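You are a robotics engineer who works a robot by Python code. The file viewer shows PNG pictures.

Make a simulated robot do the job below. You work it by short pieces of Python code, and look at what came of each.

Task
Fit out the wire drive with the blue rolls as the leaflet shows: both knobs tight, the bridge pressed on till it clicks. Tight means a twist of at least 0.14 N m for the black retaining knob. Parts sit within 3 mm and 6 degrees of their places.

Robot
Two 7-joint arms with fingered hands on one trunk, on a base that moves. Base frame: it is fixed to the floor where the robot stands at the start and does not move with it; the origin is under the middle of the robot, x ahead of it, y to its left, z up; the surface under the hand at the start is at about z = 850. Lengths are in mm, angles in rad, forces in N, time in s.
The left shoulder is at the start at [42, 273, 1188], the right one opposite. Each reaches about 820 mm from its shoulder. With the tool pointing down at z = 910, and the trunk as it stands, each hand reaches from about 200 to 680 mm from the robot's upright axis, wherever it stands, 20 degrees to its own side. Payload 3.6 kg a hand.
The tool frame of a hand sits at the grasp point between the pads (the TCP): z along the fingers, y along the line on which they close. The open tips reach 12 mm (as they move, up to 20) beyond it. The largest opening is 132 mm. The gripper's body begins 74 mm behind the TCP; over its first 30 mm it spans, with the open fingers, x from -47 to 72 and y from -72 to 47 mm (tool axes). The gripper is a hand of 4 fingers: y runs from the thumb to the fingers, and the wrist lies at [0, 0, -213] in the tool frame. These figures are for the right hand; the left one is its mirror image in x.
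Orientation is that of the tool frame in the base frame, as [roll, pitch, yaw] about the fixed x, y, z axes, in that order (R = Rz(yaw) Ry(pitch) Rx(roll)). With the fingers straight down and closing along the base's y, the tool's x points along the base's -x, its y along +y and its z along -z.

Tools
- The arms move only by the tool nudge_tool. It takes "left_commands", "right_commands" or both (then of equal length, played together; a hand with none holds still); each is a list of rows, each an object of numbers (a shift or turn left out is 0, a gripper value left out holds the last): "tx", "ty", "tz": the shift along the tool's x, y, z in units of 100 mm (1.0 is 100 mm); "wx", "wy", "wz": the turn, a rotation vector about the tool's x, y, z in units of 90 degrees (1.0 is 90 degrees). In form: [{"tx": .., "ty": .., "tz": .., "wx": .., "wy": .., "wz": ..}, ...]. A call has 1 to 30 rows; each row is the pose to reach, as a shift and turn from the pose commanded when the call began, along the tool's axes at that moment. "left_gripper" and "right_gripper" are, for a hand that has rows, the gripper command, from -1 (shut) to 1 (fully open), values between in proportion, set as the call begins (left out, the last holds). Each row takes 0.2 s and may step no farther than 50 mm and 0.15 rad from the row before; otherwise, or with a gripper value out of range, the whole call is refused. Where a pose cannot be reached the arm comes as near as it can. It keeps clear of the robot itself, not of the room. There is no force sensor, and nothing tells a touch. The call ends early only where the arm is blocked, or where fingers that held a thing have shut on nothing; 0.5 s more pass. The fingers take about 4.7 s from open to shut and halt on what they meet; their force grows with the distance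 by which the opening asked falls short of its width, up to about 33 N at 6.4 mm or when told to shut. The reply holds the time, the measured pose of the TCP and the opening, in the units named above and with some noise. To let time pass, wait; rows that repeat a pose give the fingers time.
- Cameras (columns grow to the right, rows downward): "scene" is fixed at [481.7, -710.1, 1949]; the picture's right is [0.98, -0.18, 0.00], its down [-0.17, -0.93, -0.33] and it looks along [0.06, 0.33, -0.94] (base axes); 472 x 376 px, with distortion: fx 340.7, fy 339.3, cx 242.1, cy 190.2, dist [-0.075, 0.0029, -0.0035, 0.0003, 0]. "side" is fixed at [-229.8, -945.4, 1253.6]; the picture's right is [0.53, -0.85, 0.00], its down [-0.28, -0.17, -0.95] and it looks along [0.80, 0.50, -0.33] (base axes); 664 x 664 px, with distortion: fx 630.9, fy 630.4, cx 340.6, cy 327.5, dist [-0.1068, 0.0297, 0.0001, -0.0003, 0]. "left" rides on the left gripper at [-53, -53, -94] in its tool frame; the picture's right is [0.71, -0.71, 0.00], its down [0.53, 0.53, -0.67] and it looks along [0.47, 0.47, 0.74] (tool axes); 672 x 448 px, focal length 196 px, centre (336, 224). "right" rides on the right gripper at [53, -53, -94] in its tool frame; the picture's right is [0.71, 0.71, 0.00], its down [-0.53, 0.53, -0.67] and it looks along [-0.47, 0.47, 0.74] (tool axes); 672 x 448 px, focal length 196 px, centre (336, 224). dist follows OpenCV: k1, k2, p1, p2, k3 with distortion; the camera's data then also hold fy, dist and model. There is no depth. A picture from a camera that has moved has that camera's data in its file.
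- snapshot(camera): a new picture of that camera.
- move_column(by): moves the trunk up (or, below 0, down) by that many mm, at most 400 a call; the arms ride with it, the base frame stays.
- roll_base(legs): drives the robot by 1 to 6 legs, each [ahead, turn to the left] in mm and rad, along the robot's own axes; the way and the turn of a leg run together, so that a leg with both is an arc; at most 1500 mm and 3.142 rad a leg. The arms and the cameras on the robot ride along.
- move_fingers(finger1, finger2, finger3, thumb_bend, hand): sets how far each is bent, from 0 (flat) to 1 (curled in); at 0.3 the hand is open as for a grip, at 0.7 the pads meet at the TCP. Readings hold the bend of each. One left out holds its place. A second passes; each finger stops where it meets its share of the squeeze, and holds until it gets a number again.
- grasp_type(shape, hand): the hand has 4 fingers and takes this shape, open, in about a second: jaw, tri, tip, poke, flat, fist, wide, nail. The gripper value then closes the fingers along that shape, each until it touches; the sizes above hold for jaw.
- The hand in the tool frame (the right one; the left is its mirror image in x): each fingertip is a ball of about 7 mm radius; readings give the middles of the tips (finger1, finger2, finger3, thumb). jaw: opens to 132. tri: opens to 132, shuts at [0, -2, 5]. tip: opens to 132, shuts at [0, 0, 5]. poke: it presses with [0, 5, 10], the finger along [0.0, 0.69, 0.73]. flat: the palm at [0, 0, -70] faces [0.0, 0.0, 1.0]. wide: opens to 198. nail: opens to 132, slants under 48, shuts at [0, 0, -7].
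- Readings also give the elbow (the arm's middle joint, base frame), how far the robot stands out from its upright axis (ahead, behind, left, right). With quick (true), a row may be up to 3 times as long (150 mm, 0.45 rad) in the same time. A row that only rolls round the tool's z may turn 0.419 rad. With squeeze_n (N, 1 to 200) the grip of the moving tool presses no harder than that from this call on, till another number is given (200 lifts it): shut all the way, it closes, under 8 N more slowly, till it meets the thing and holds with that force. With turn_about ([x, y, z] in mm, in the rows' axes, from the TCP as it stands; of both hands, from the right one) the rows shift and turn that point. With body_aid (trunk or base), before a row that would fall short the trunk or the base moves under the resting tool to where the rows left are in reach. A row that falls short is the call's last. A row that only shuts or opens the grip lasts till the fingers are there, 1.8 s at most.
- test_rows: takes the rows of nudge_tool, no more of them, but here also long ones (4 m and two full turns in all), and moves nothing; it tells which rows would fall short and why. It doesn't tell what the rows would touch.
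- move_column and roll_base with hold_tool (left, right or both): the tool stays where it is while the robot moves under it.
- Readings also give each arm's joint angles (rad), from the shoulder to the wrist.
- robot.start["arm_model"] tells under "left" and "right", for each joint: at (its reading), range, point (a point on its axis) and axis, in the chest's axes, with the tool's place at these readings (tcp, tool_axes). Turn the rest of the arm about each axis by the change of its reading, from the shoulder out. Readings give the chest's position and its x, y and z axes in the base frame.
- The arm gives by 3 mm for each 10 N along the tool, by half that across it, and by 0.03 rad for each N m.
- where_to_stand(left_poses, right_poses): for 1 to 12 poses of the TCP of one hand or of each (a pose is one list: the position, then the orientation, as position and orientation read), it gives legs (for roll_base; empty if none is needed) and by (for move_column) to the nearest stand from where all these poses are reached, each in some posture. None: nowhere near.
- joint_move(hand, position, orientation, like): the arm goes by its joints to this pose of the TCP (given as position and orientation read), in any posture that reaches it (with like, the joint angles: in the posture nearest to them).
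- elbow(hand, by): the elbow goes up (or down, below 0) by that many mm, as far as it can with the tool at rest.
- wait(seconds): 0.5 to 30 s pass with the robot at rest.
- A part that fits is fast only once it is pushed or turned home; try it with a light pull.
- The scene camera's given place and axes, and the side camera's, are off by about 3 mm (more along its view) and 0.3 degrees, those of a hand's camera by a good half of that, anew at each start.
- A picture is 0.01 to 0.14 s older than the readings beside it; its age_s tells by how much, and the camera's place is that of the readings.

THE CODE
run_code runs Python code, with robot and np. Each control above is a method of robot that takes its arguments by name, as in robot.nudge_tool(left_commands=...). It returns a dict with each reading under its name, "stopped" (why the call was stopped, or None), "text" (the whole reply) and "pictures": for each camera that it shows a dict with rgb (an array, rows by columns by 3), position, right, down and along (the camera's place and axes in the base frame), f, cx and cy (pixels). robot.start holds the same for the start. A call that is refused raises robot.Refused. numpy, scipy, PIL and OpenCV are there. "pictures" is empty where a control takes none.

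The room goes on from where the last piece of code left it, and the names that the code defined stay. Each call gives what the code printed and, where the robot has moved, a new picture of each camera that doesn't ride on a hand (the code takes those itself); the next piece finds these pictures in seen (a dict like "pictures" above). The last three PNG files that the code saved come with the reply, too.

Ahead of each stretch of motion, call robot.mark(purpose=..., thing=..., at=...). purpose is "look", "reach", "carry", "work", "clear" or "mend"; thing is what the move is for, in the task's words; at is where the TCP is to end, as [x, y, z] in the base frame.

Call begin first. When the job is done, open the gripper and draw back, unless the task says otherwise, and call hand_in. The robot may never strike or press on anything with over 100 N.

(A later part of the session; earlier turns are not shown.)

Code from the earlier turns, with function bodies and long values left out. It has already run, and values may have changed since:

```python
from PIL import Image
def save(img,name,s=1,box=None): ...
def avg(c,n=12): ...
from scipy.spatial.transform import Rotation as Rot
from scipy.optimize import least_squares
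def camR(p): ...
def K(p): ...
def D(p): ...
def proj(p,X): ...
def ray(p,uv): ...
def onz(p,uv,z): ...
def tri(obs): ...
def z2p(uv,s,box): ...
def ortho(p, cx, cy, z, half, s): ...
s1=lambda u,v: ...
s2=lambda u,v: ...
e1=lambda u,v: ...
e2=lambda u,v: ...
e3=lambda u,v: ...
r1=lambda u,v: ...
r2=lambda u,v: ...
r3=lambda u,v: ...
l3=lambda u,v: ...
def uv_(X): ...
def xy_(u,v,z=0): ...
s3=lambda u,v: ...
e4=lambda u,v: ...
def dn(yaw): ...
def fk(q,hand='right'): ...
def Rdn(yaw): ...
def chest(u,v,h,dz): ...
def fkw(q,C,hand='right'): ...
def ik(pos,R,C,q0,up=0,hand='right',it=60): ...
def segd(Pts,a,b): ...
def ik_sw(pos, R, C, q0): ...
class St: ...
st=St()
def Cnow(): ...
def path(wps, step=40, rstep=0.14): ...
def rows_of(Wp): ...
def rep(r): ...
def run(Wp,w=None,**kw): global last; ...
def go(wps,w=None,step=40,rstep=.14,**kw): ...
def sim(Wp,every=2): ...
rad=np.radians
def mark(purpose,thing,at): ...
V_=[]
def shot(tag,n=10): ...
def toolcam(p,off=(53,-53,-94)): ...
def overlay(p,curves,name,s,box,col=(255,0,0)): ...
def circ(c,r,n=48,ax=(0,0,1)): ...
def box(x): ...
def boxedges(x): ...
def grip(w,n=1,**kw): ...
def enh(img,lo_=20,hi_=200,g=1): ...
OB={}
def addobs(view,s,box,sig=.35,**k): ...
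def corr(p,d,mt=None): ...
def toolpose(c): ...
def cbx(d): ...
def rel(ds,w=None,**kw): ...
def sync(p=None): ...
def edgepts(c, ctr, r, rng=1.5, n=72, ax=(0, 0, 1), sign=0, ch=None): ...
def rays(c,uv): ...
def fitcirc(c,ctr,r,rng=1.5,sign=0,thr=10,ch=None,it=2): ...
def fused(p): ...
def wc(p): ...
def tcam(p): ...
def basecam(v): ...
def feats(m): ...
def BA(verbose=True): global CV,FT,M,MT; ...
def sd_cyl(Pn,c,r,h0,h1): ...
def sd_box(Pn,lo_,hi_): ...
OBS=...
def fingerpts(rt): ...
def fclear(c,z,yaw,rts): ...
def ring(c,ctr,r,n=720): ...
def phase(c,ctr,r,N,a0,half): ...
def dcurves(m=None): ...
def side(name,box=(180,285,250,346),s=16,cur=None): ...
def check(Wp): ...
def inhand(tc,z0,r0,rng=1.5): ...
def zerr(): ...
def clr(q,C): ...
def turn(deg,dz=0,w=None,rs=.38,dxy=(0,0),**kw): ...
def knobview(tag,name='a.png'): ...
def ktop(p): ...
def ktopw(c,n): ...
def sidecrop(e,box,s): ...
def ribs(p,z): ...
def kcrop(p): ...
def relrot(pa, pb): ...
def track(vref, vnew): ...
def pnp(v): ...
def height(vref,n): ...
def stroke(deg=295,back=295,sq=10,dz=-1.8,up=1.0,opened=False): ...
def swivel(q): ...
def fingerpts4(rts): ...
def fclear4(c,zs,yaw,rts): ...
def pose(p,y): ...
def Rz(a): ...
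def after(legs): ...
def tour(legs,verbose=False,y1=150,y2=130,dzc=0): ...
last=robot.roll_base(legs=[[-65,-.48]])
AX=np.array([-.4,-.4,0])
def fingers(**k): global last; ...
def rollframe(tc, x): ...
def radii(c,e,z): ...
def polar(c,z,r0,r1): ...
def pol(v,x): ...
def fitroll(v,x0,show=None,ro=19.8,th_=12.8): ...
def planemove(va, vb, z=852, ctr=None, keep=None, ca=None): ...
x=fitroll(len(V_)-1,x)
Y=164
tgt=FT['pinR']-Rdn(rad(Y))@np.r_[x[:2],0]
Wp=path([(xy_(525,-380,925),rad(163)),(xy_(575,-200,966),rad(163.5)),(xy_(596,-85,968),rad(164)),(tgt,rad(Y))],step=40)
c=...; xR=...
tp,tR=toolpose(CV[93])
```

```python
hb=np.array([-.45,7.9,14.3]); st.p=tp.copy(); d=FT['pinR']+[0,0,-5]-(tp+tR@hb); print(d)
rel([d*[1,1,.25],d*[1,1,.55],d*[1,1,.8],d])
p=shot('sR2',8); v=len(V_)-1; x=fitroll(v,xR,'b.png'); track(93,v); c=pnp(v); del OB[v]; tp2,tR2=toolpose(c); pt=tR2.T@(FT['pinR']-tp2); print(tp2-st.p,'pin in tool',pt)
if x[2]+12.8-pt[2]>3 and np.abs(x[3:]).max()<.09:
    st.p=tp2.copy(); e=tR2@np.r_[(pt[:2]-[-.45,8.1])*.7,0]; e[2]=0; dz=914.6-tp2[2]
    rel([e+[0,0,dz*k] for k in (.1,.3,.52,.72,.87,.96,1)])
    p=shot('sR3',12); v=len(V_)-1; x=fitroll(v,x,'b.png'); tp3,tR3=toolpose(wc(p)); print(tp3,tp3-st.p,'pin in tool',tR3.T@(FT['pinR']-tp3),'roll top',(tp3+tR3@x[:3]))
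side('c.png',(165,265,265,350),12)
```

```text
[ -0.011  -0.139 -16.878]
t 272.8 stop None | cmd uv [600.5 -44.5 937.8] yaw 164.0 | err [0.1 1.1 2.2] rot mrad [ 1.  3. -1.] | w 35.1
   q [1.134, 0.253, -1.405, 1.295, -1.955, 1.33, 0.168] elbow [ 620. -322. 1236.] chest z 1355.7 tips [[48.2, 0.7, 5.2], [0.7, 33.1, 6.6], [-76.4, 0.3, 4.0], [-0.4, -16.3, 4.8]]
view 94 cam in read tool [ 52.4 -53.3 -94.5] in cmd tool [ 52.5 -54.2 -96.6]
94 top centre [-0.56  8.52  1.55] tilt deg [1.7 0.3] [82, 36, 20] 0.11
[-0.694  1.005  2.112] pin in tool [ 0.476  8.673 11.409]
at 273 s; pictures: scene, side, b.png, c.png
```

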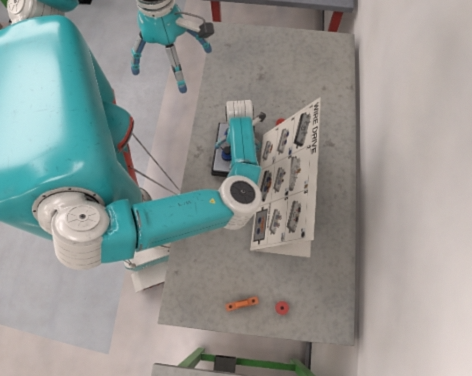

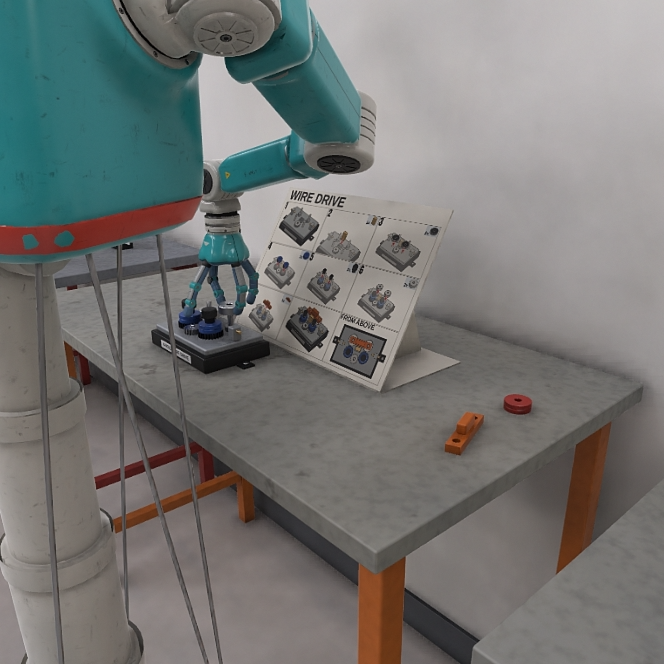

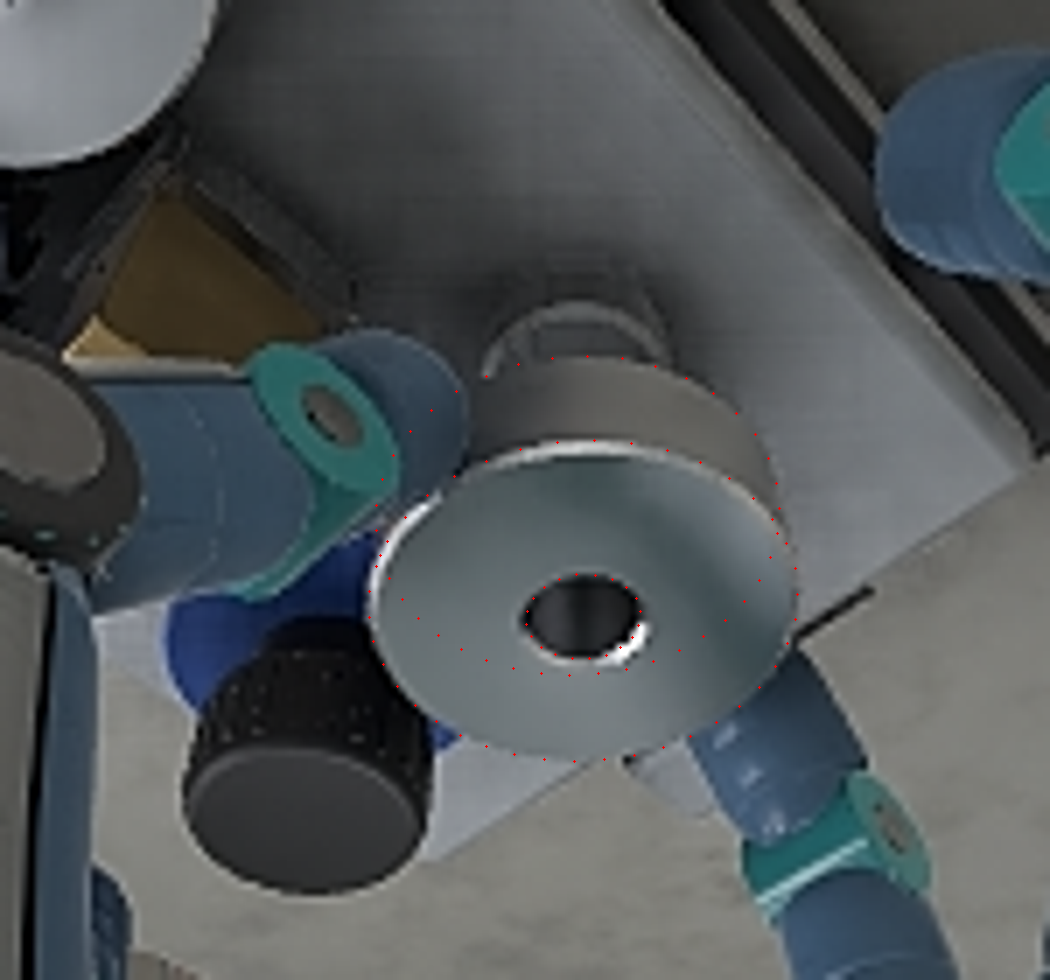

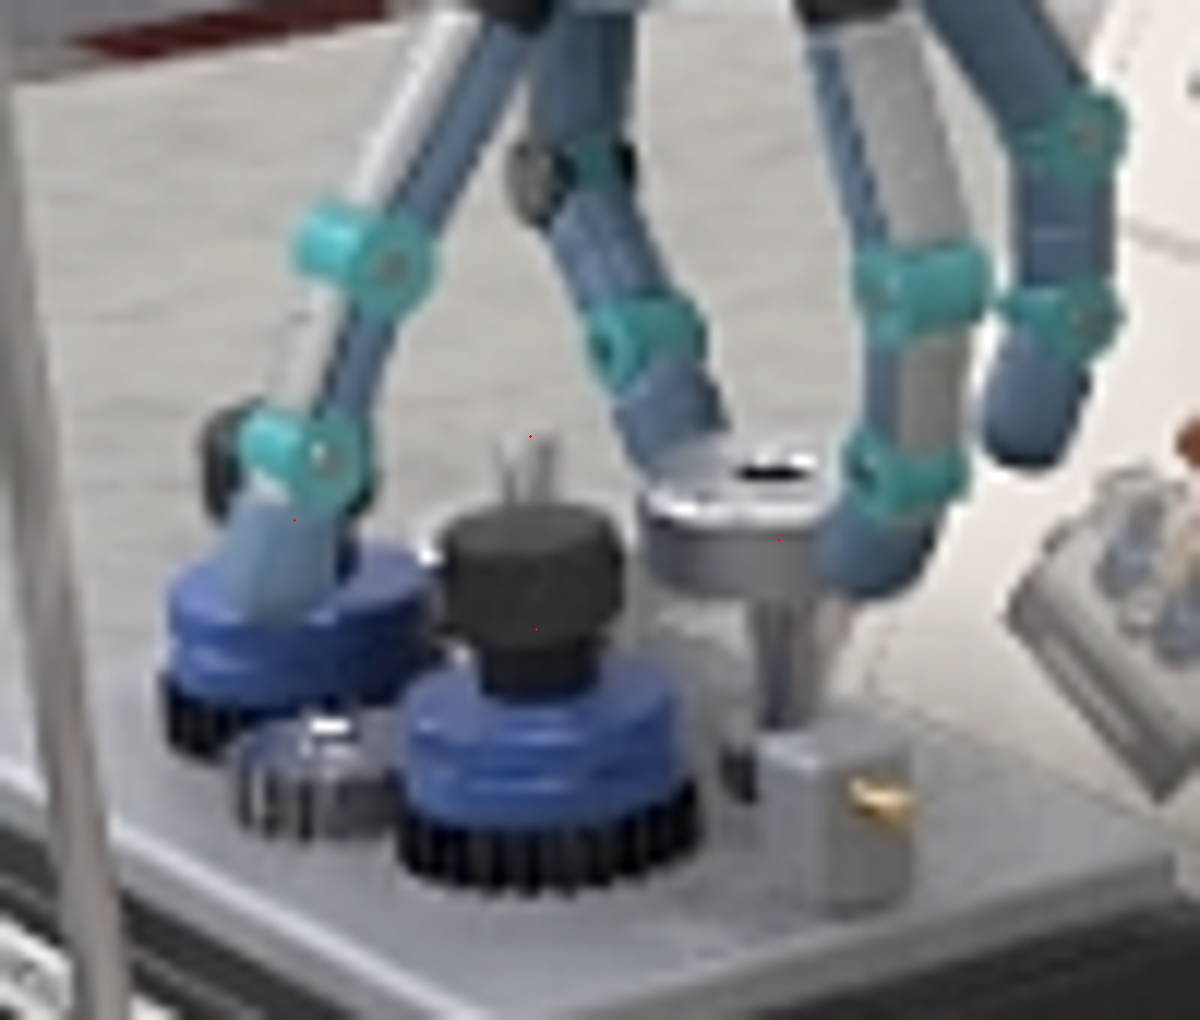

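```python
st.p=tp2.copy(); e=tR2@np.array([.7,.4,0]); e[2]=0
rel([e+[0,0,-2],e+[0,0,-6],e+[0,0,-11],e+[0,0,-15],e+[0,0,-17]])
p=shot('sR3',8); v=len(V_)-1; x=fitroll(v,x,'b.png'); tp3,tR3=toolpose(wc(p)); top=(tp3+tR3@x[:3]); print(tp3-st.p,'roll top',top)
if top[2]<924 and x[2]>0:
    dz=913.0-top[2]; rel([(0,0,dz*k) for k in (.35,.7,.9,1)])
    p=shot('sR4',12); v=len(V_)-1; x=fitroll(v,x,'b.png'); tp3,tR3=toolpose(wc(p)); print(tp3,tp3-st.p,'pin in tool',tR3.T@(FT['pinR']-tp3),'roll top',(tp3+tR3@x[:3]))
side('c.png',(165,265,265,350),12)
```

```text
t 274.2 stop None | cmd uv [600.3 -44.2 922.9] yaw 164.0 | err [ 0.8 -0.5 -0.5] rot mrad [ 1.  3. -1.] | w 35.1
   q [1.112, 0.23, -1.421, 1.243, -1.967, 1.297, 0.145] elbow [ 612. -318. 1229.] chest z 1355.7 tips [[48.2, 0.7, 5.2], [0.7, 33.1, 6.6], [-76.4, 0.3, 4.0], [-0.4, -16.3, 4.8]]
view 95 cam in read tool [ 52.8 -53.5 -95. ] in cmd tool [ 54.1 -53.2 -94.4]
95 top centre [-0.49  8.52  1.43] tilt deg [ 1.6 -1.6] [103, 24, 21] 0.15
[ 0.632 -0.363 -0.214] roll top [ 561.173 -220.266  921.298]
t 275.2 stop None | cmd uv [600.3 -44.2 914.6] yaw 164.0 | err [ 1.2 -0.7  0.3] rot mrad [ 2.  5. -1.] | w 35.1
   q [1.103, 0.22, -1.428, 1.216, -1.972, 1.283, 0.133] elbow [ 612. -318. 1221.] chest z 1355.7 tips [[48.2, 0.7, 5.2], [0.7, 33.1, 6.6], [-76.4, 0.3, 4.0], [-0.2, -16.1, 3.8]]
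view 96 cam in read tool [ 52.9 -53.9 -94.8] in cmd tool [ 54.8 -53.5 -94.9]
96 top centre [-0.82  8.55  0.83] tilt deg [ 1.5 -1.3] [103, 23, 21] 0.15
[ 564.523 -212.193  915.095] [ 1.163 -0.345  0.457] pin in tool [ -1.549   8.271 -13.427] roll top [ 561.371 -220.183  914.274]
at 275 s; pictures: scene, side, b.png, c.png
```

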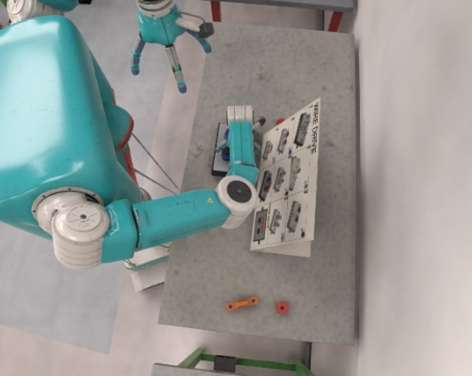

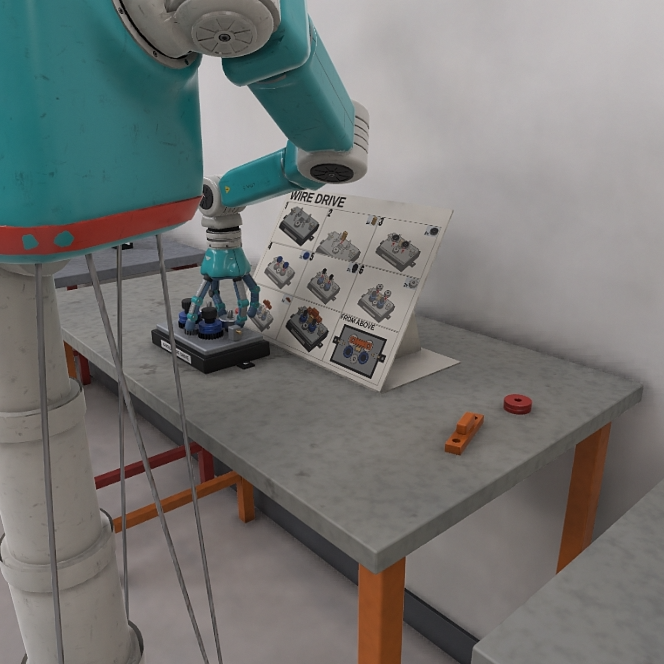

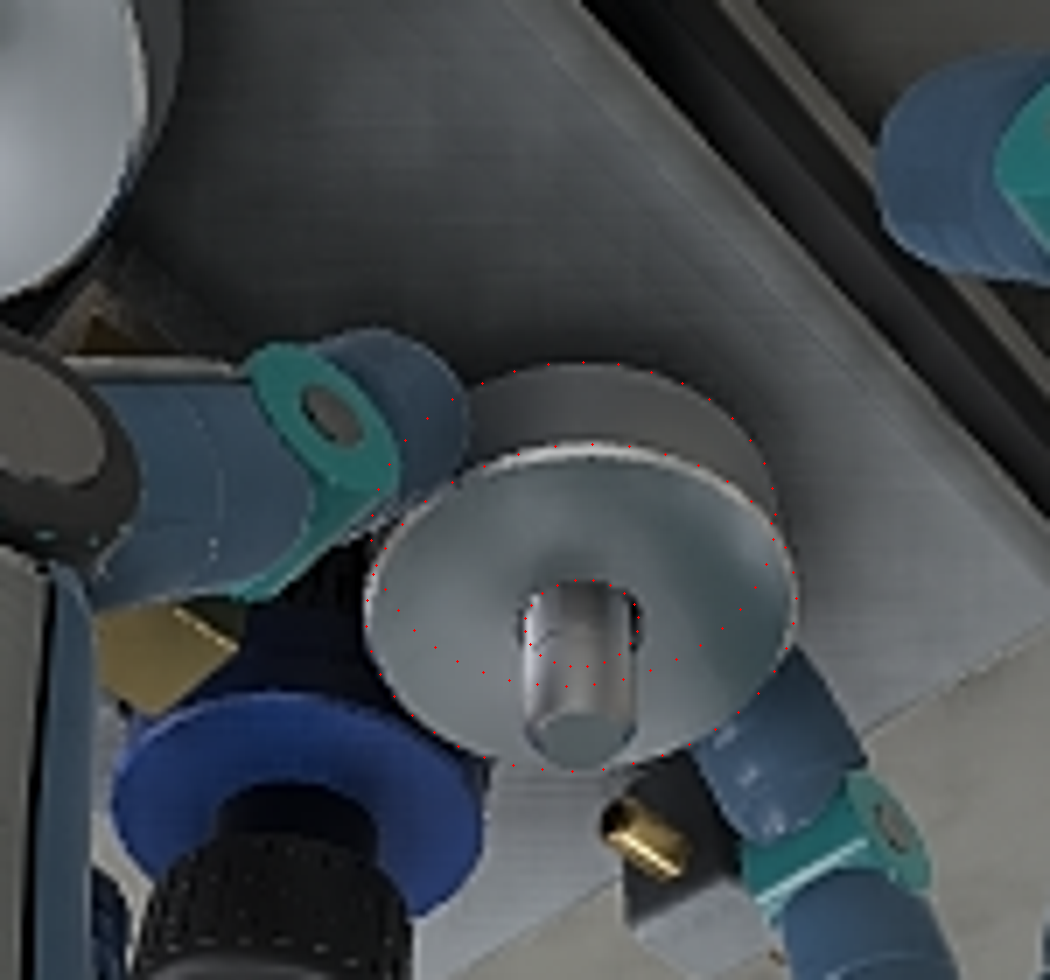

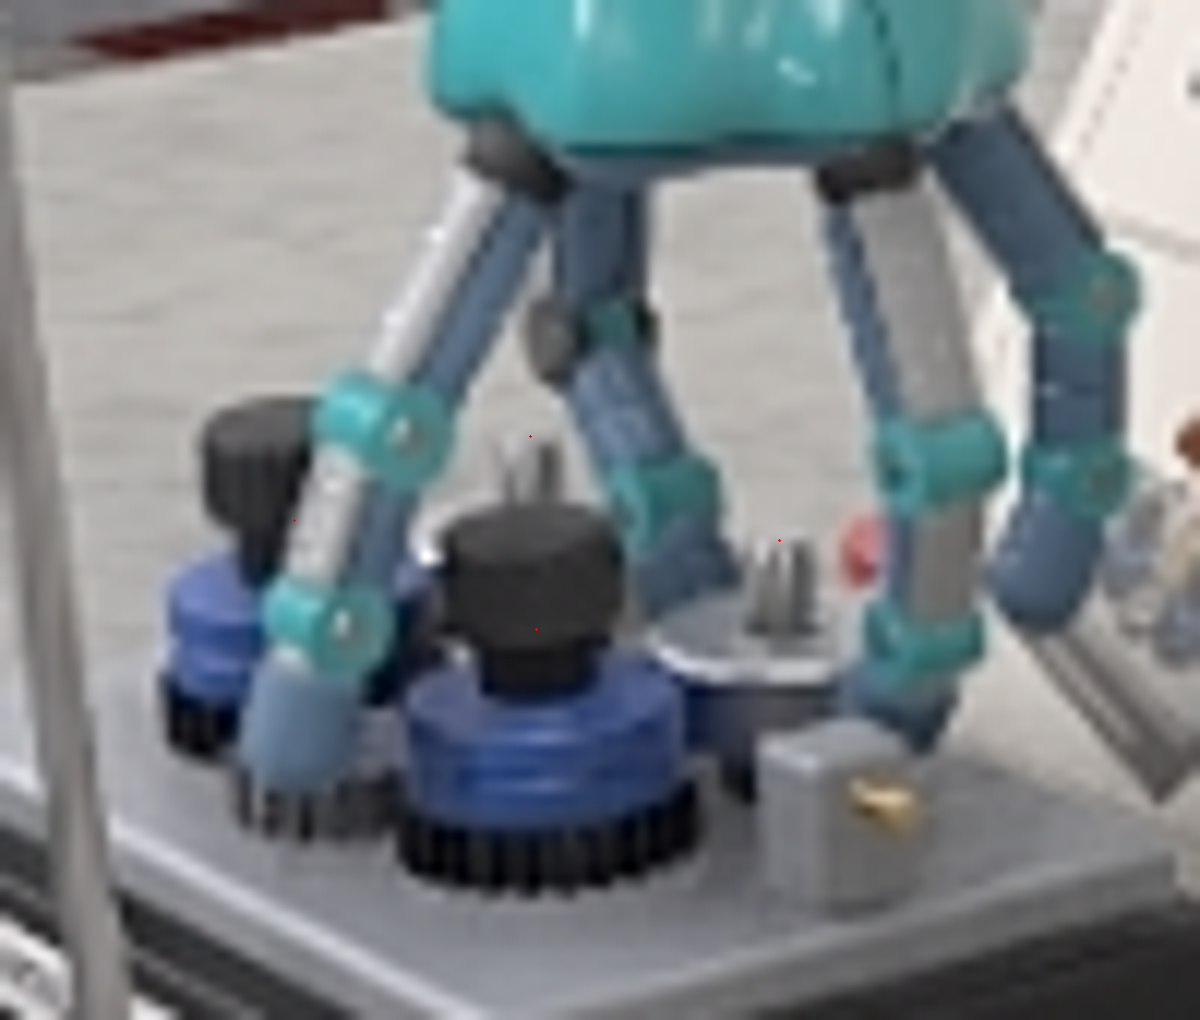

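```python
mark('clear','silver pressure roll',st.p+[0,0,50])
fingers(finger2=.505,thumb_bend=.595)
p=shot('sR5',8); x=fitroll(len(V_)-1,x); tp3,tR3=toolpose(wc(p)); print('roll top',(tp3+tR3@x[:3]))
rel([(0,0,5),(0,0,19),(0,0,38),(0,0,50)])
p=shot('sR6',12); sync(); overlay(wc(p),dcurves(),'a.png',4,(100,0,440,260))
side('c.png',(430,400,500,460),16,[[FT['brA'],FT['brB']]])
im=Image.fromarray(V_[79]['rgb']).crop((45,50,190,185)).resize((145*8,135*8),Image.BICUBIC).rotate(-100,Image.BICUBIC,expand=False); im.save('b.png')
```

```text
t 276.2 stop None | cmd uv [600.3 -44.2 914.6] yaw 164.0 | err [ 1.7 -1.6  0.4] rot mrad [ 1.  3. -1.] | w 38.6
   q [1.103, 0.222, -1.428, 1.216, -1.972, 1.281, 0.131] elbow [ 613. -316. 1221.] chest z 1355.7 tips [[48.2, 0.7, 5.2], [0.0, 38.8, 6.4], [-76.4, 0.3, 4.0], [-0.3, -24.9, 5.3]]
   bend [0.45, 0.5, 0.26, 0.58] fingers
view 97 cam in read tool [ 53.  -55.3 -94.1] in cmd tool [ 55.4 -54.2 -94.4]
97 top centre [-1.74  7.78  0.77] tilt deg [-0.3 -0.7] [101, 24, 21] 0.11
roll top [ 561.412 -219.382  914.076]
t 277.5 stop None | cmd uv [600.3 -44.2 964.6] yaw 164.0 | err [ 1.1 -1.9  0.2] rot mrad [ 1.  3. -2.] | w 38.6
   q [1.169, 0.288, -1.384, 1.356, -1.925, 1.368, 0.192] elbow [ 631. -326. 1249.] chest z 1355.7 tips [[48.2, 0.7, 5.2], [0.7, 40.2, 5.7], [-76.4, 0.3, 4.0], [-0.3, -24.9, 5.3]]
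view 98 cam in read tool [ 54.3 -54.4 -94.6] in cmd tool [ 56.3 -52.8 -94.7]
sync [ 1.4 -1.6  0.2]
at 277 s; pictures: scene, side, a.png, c.png, b.png
```

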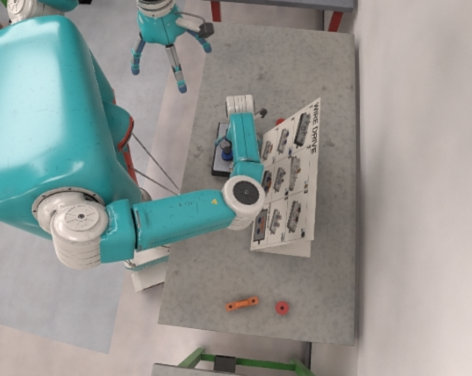

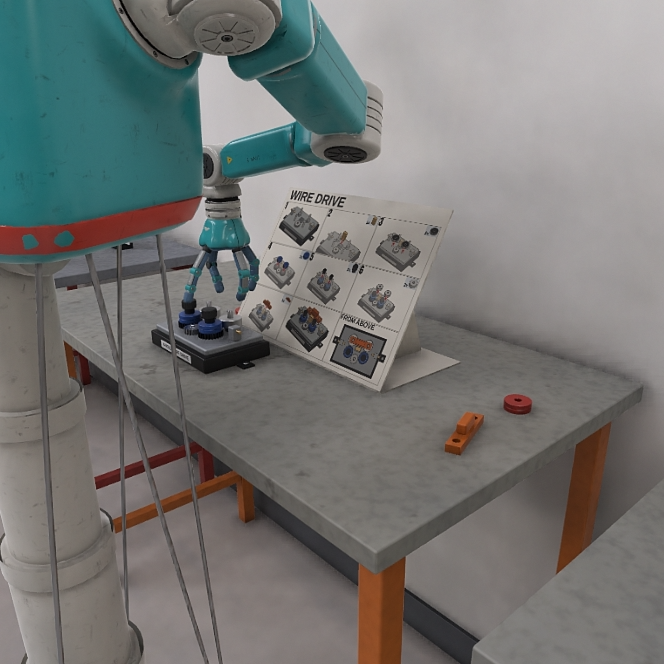

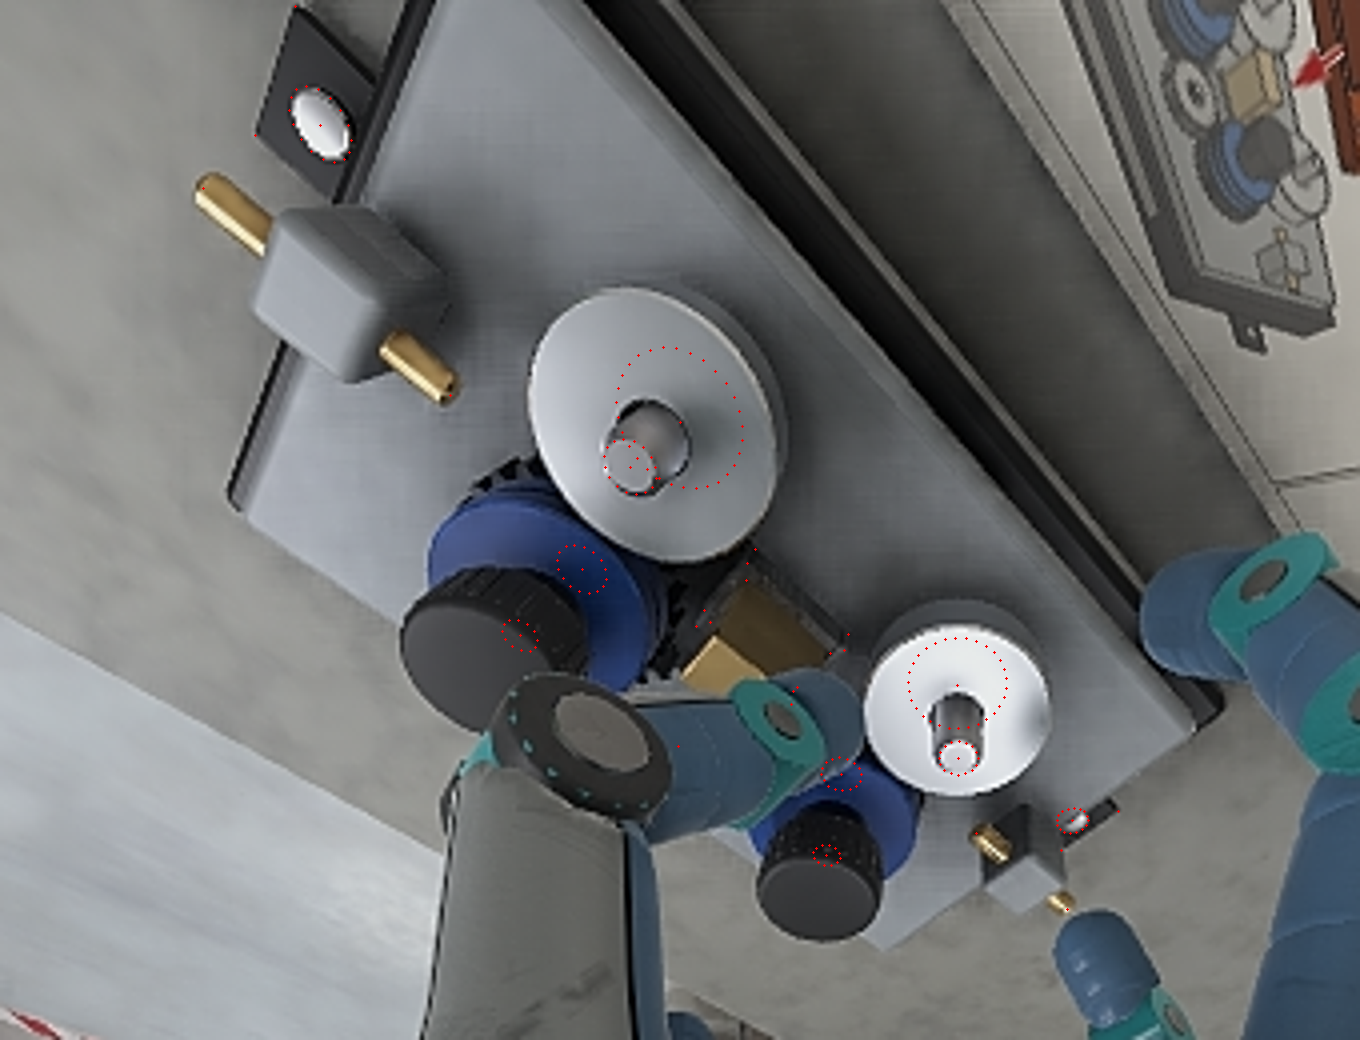

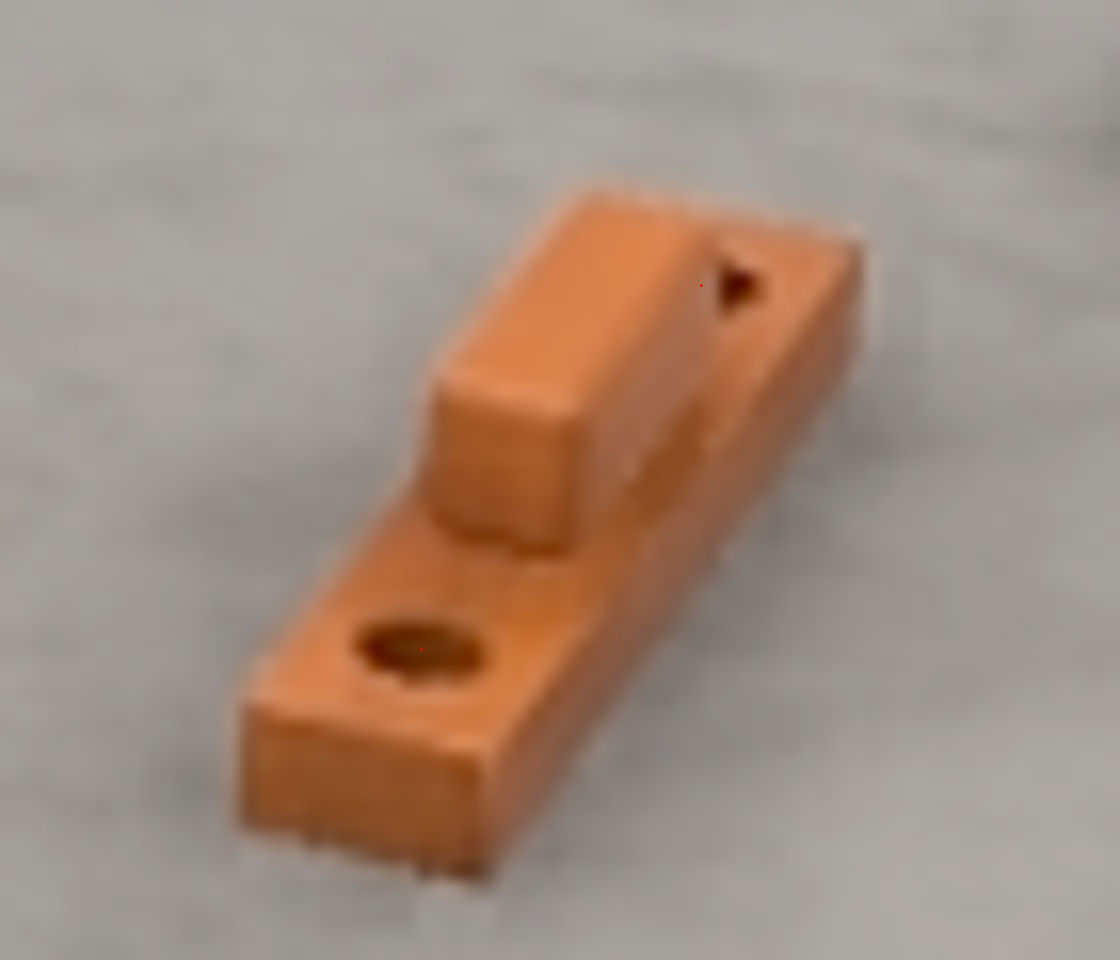

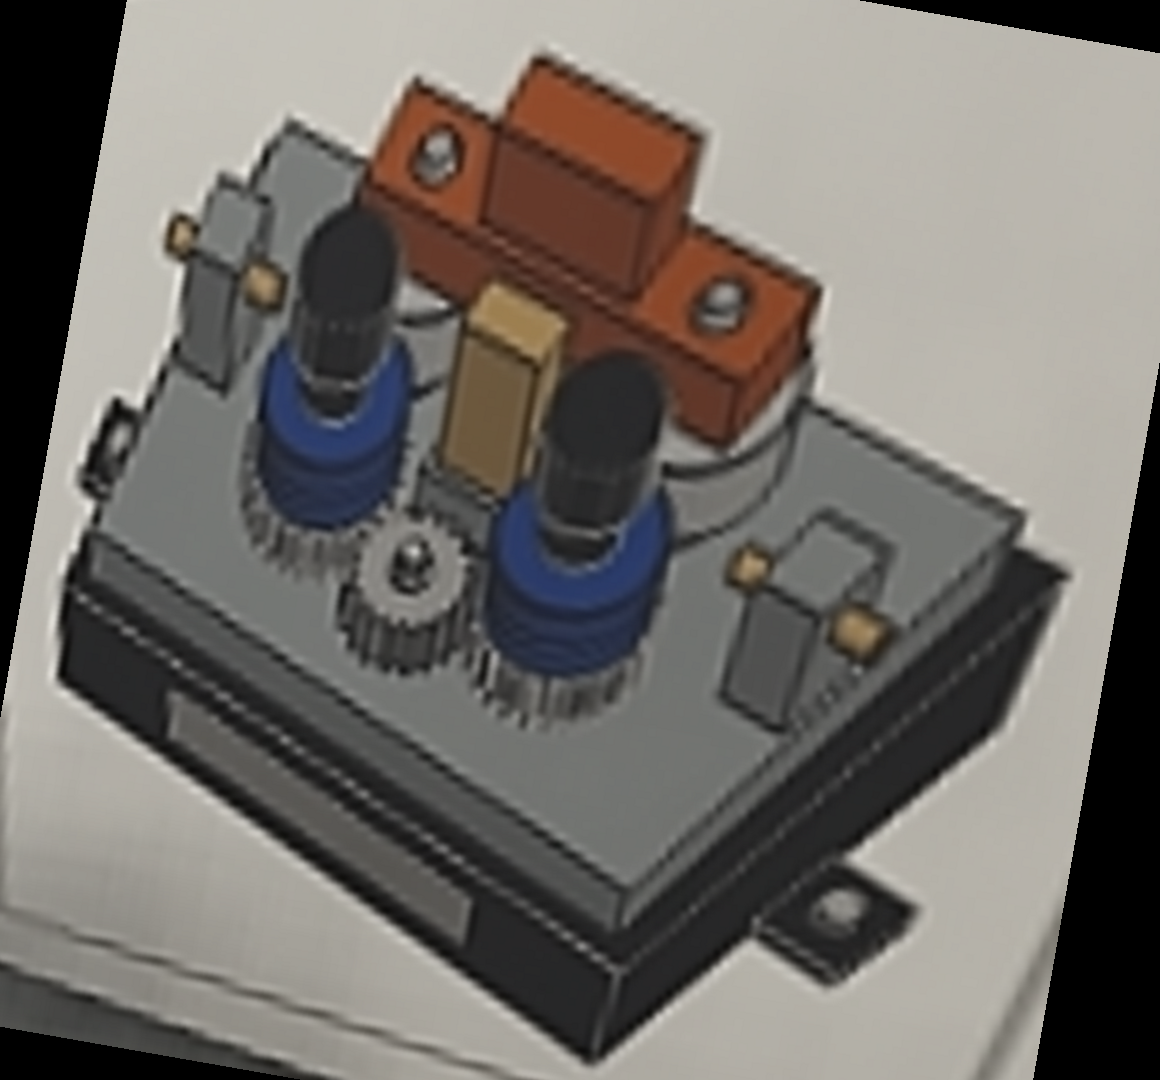

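```python
def brpts(b):
    cx,cy,a,L,W,z0,z1,l,w,z2=b; R=Rz(a); f=lambda x,y,z:R@[x,y,0]+[cx,cy,z]
    return dict(tAl=f(-L,W,z1),tAr=f(-L,-W,z1),bAl=f(-L,W,z0),bAr=f(-L,-W,z0),tBr=f(L,-W,z1),tBl=f(L,W,z1),bBr=f(L,-W,z0),bBl=f(L,W,z0),
      hAl=f(-l,w,z2),hAr=f(-l,-w,z2),gAl=f(-l,w,z1),gAr=f(-l,-w,z1),hBl=f(l,w,z2),hBr=f(l,-w,z2),gBl=f(l,w,z1),gBr=f(l,-w,z1),A=f(-35.95,0,z1),B=f(35.95,0,z1))
ob=dict(tAl=(240,697),tAr=(492,750),bAl=(238,825),bAr=(490,888),tBr=(868,238),hAl=(433,378),hAr=(584,410),gAl=(428,522),gAr=(580,557),hBl=(595,182),hBr=(726,213),A=(421,649),B=(701,286))
f=lambda b:np.r_[np.concatenate([proj(CV['E'],brpts(b)[k])[0]-z2p(q,16,(430,400,500,460)) for k,q in ob.items()])/.3,(b[5]-851.6)/.3]
s=least_squares(f,[484,-690,.05,50,11,852,862,20,7,876]); B0=s.x; print(B0.round(2),np.degrees(B0[2]),np.abs(s.fun).max())
```

```text
[ 482.92 -690.89    0.06   50.12   10.27  851.6   863.59   18.77    6.13  878.18] 3.3688897682418264 2.4119623339570735
at 277 s; pictures: none, as the robot has not moved
```

```python
YB=180+np.degrees(B0[2]); tgt=np.array([B0[0],B0[1],905.])
mark('reach','bridge',np.r_[tgt[:2],876])
Wp=path([(xy_(590,-170,968),rad(167)),(xy_(590,-370,945),rad(175)),(xy_(630,-480,922),rad(181)),(tgt,rad(YB))],step=44); sim(Wp,3)
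if check(Wp):
    run(Wp,w=54)
    p=shot('br1',16); c=wc(p); print(toolpose(c)[0],last['right_shape'])
    overlay(c,[list(brpts(B0).values())],'a.png',6,(225,70,445,270),col=(0,255,0))
```

```text
0 [600. -65. 966.] [ 1.15  0.35 -1.39  1.45 -1.94  1.37  0.22] 0.0 elb [ 638. -344. 1247.] {'fore': 158, 'wrist': 166, 'elb': 160, 'hand': 77, 'cam': 96}
3 [ 589. -187.  968.] [ 1.05  0.7  -1.44  1.93 -2.02  1.35  0.29] 0.0 elb [ 663. -457. 1255.] {'fore': 151, 'wrist': 176, 'elb': 172, 'hand': 87, 'cam': 109}
6 [ 582. -318.  953.] [ 0.91  1.07 -1.53  2.22 -2.16  1.22  0.17] 0.0 elb [ 645. -576. 1280.] {'fore': 181, 'wrist': 175, 'elb': 264, 'hand': 87, 'cam': 113}
9 [ 615. -442.  931.] [ 0.8   1.42 -1.62  2.18 -2.18  0.92 -0.22] 0.0 elb [ 601. -662. 1332.] {'fore': 164, 'wrist': 152, 'elb': 367, 'hand': 75, 'cam': 80}
12 [ 658. -526.  905.] [ 0.77  1.51 -1.69  1.94 -2.01  0.68 -0.64] 0.0 elb [ 583. -682. 1350.] {'fore': 173, 'wrist': 172, 'elb': 396, 'hand': 117, 'cam': 86}
every row is in reach
right fingertips at the last pose, as now bent (base frame): [[530.0, -687.0, 898.0], [484.0, -730.0, 898.0], [406.0, -694.0, 900.0], [480.0, -665.0, 899.0]]
min leaflet clearance 71 ik err 0.0 elbow max u 663 margin [1.82 0.75 0.87 0.27 0.66 0.63 2.36] every row is in reach
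t 280.5 stop None | cmd uv [ 658.3 -526.4  905. ] yaw 183.4 | err [-1.8  1.7 -0.1] rot mrad [ 4.  6. -8.] | w 53.2
   q [0.761, 1.518, -1.679, 1.95, -1.997, 0.682, -0.648] elbow [ 580. -684. 1350.] chest z 1355.4 tips [[33.6, -0.1, 4.9], [-0.4, 33.4, 6.2], [-34.4, 0.2, 5.5], [-0.1, -34.0, 6.3]]
view 99 cam in read tool [ 54.4 -52.1 -94.3] in cmd tool [ 53.7 -53.  -94.1]
[ 481.727 -689.755  904.789] jaw
at 281 s; pictures: scene, side, a.png
```

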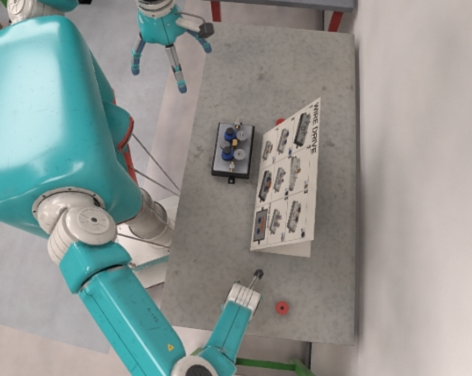

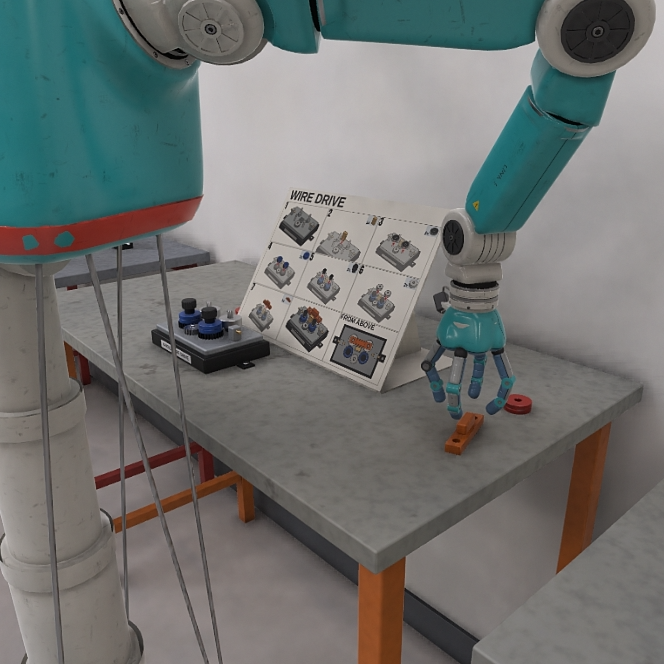

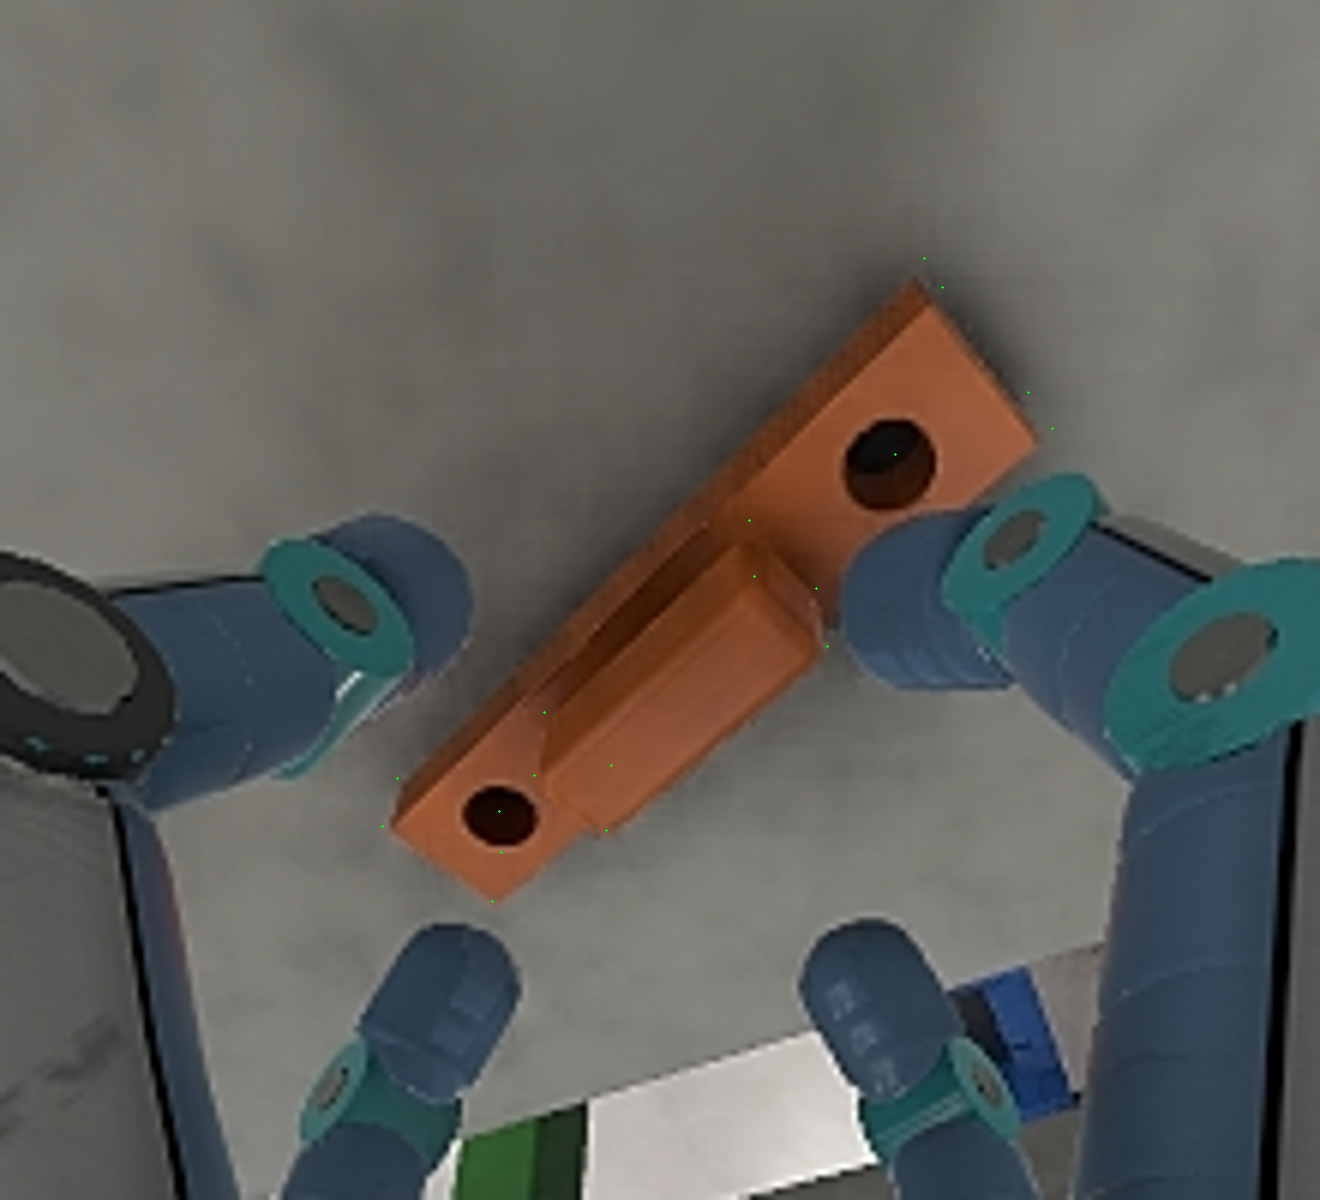

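```python
P=brpts(B0)
for z in (862.6,863.6):
    hA=fitcirc(c,np.r_[P['A'][:2],z],5.3,2.5,sign=1); hB=fitcirc(c,np.r_[P['B'][:2],z],5.3,2.5,sign=1); print(hA,hB,np.linalg.norm(hA[0]-hB[0]))
ob2=dict(tBl=(931,305),tBr=(1040,440),bBl=(916,278),tAl=(389,828),tAr=(496,905),bAl=(404,783),gBl=(750,535),hAl=(538,778),hAr=(602,842),hBr=(822,655),hBl=(750,585))
def f2(b):
    Q=brpts(b); b2=b[:10].copy()
    return np.r_[f(b)*.5,np.concatenate([proj(c,Q[k])[0]-z2p(q,6,(225,70,445,270)) for k,q in ob2.items()])/.4,(proj(c,Q['A'])-proj(c,hA[0]))[0]/.1,(proj(c,Q['B'])-proj(c,hB[0]))[0]/.1]
s=least_squares(f2,B0,loss='soft_l1'); B1=s.x; print(B1.round(2),np.degrees(B1[2]),s.fun[27:].round(1))
tp,tR=toolpose(c); print(Rot.from_matrix(tR@st.R.T).as_rotvec()*1000)
```

```text
(array([ 445.696, -694.3  ,  862.6  ]), np.float64(5.41), 72, 0.12) (array([ 517.283, -689.954,  862.6  ]), np.float64(5.38), 72, 0.1) 71.71876275612618
(array([ 446.351, -693.859,  863.6  ]), np.float64(5.37), 72, 0.13) (array([ 517.405, -689.549,  863.6  ]), np.float64(5.34), 72, 0.09) 71.18537007341206
[ 481.87 -691.61    0.06   49.32   10.06  851.7   863.46   18.73    5.94  878.24] 3.5579428919844567 [ 0.2  0.6 -0.3  0.8 -0.3 -0.5 -0.6  1.2 -0.4 -0.6 -1.   0.4 -1.4 -1.6 -1.5  2.8  0.8 -2.1  0.1  0.2  0.9  1.3 -2.8  1.1  2.5 -6. ]
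[ 5.     6.103 -7.059]
at 281 s; pictures: none, as the robot has not moved
```

```python
hA=fitcirc(c,np.r_[P['A'][:2],862.6],5.3,2.5,sign=1)[0]; hB=fitcirc(c,np.r_[P['B'][:2],862.6],5.3,2.5,sign=1)[0]; bc=(hA+hB)/2; ba=np.arctan2(*(hB-hA)[1::-1])
st.p=tp+tR@AX; st.yaw+=Rot.from_matrix(tR@st.R.T).as_rotvec()[2]; st.R=Rdn(st.yaw); dy=np.degrees(ba+np.pi-st.yaw)
d=np.r_[bc[:2],876.8]-st.p; print(d,dy)
rel([np.r_[d*[.5,.5,.25],dy*.5],np.r_[d*[1,1,.62],dy],np.r_[d*[1,1,.88],dy],np.r_[d,dy]],w=48)
p=shot('br2',16); c2=wc(p); print(toolpose(c2)[0])
cb,xx,n=planemove(99,100); print(xx,n); tp2,tR2=toolpose(cb); print(tp2,'in tool',tR2.T@(hA-tp2),tR2.T@(hB-tp2))
overlay(cb,[list(brpts(B1).values()),circ(hA,5.4,20),circ(hB,5.4,20)],'a.png',6,(225,90,445,290),col=(0,255,0))
side('c.png',(420,385,510,460),13,[[FT['brA'],FT['brB']]])
```

```text
[  0.183  -2.751 -27.994] 0.5094573192465063
t 281.9 stop None | cmd uv [ 657.3 -528.   876.8] yaw 183.5 | err [0.8 0.3 0. ] rot mrad [5. 0. 7.] | w 48.1
   q [0.716, 1.45, -1.682, 1.869, -2.039, 0.641, -0.646] elbow [ 587. -679. 1328.] chest z 1355.4 tips [[30.7, 0.1, 5.7], [-0.1, 30.7, 5.1], [-30.6, 0.0, 5.2], [-0.4, -29.6, 5.3]]
view 100 cam in read tool [ 53.  -54.  -93.8] in cmd tool [ 53.4 -54.2 -94. ]
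[ 482.132 -691.53   876.468]
[-0.452 -0.951  0.37  -0.006 -0.037  0.153] 8707
[ 481.668 -692.472  876.84 ] in tool [-36.008  -0.599  14.253] [35.708  0.01  14.229]
at 282 s; pictures: scene, side, a.png, c.png
```

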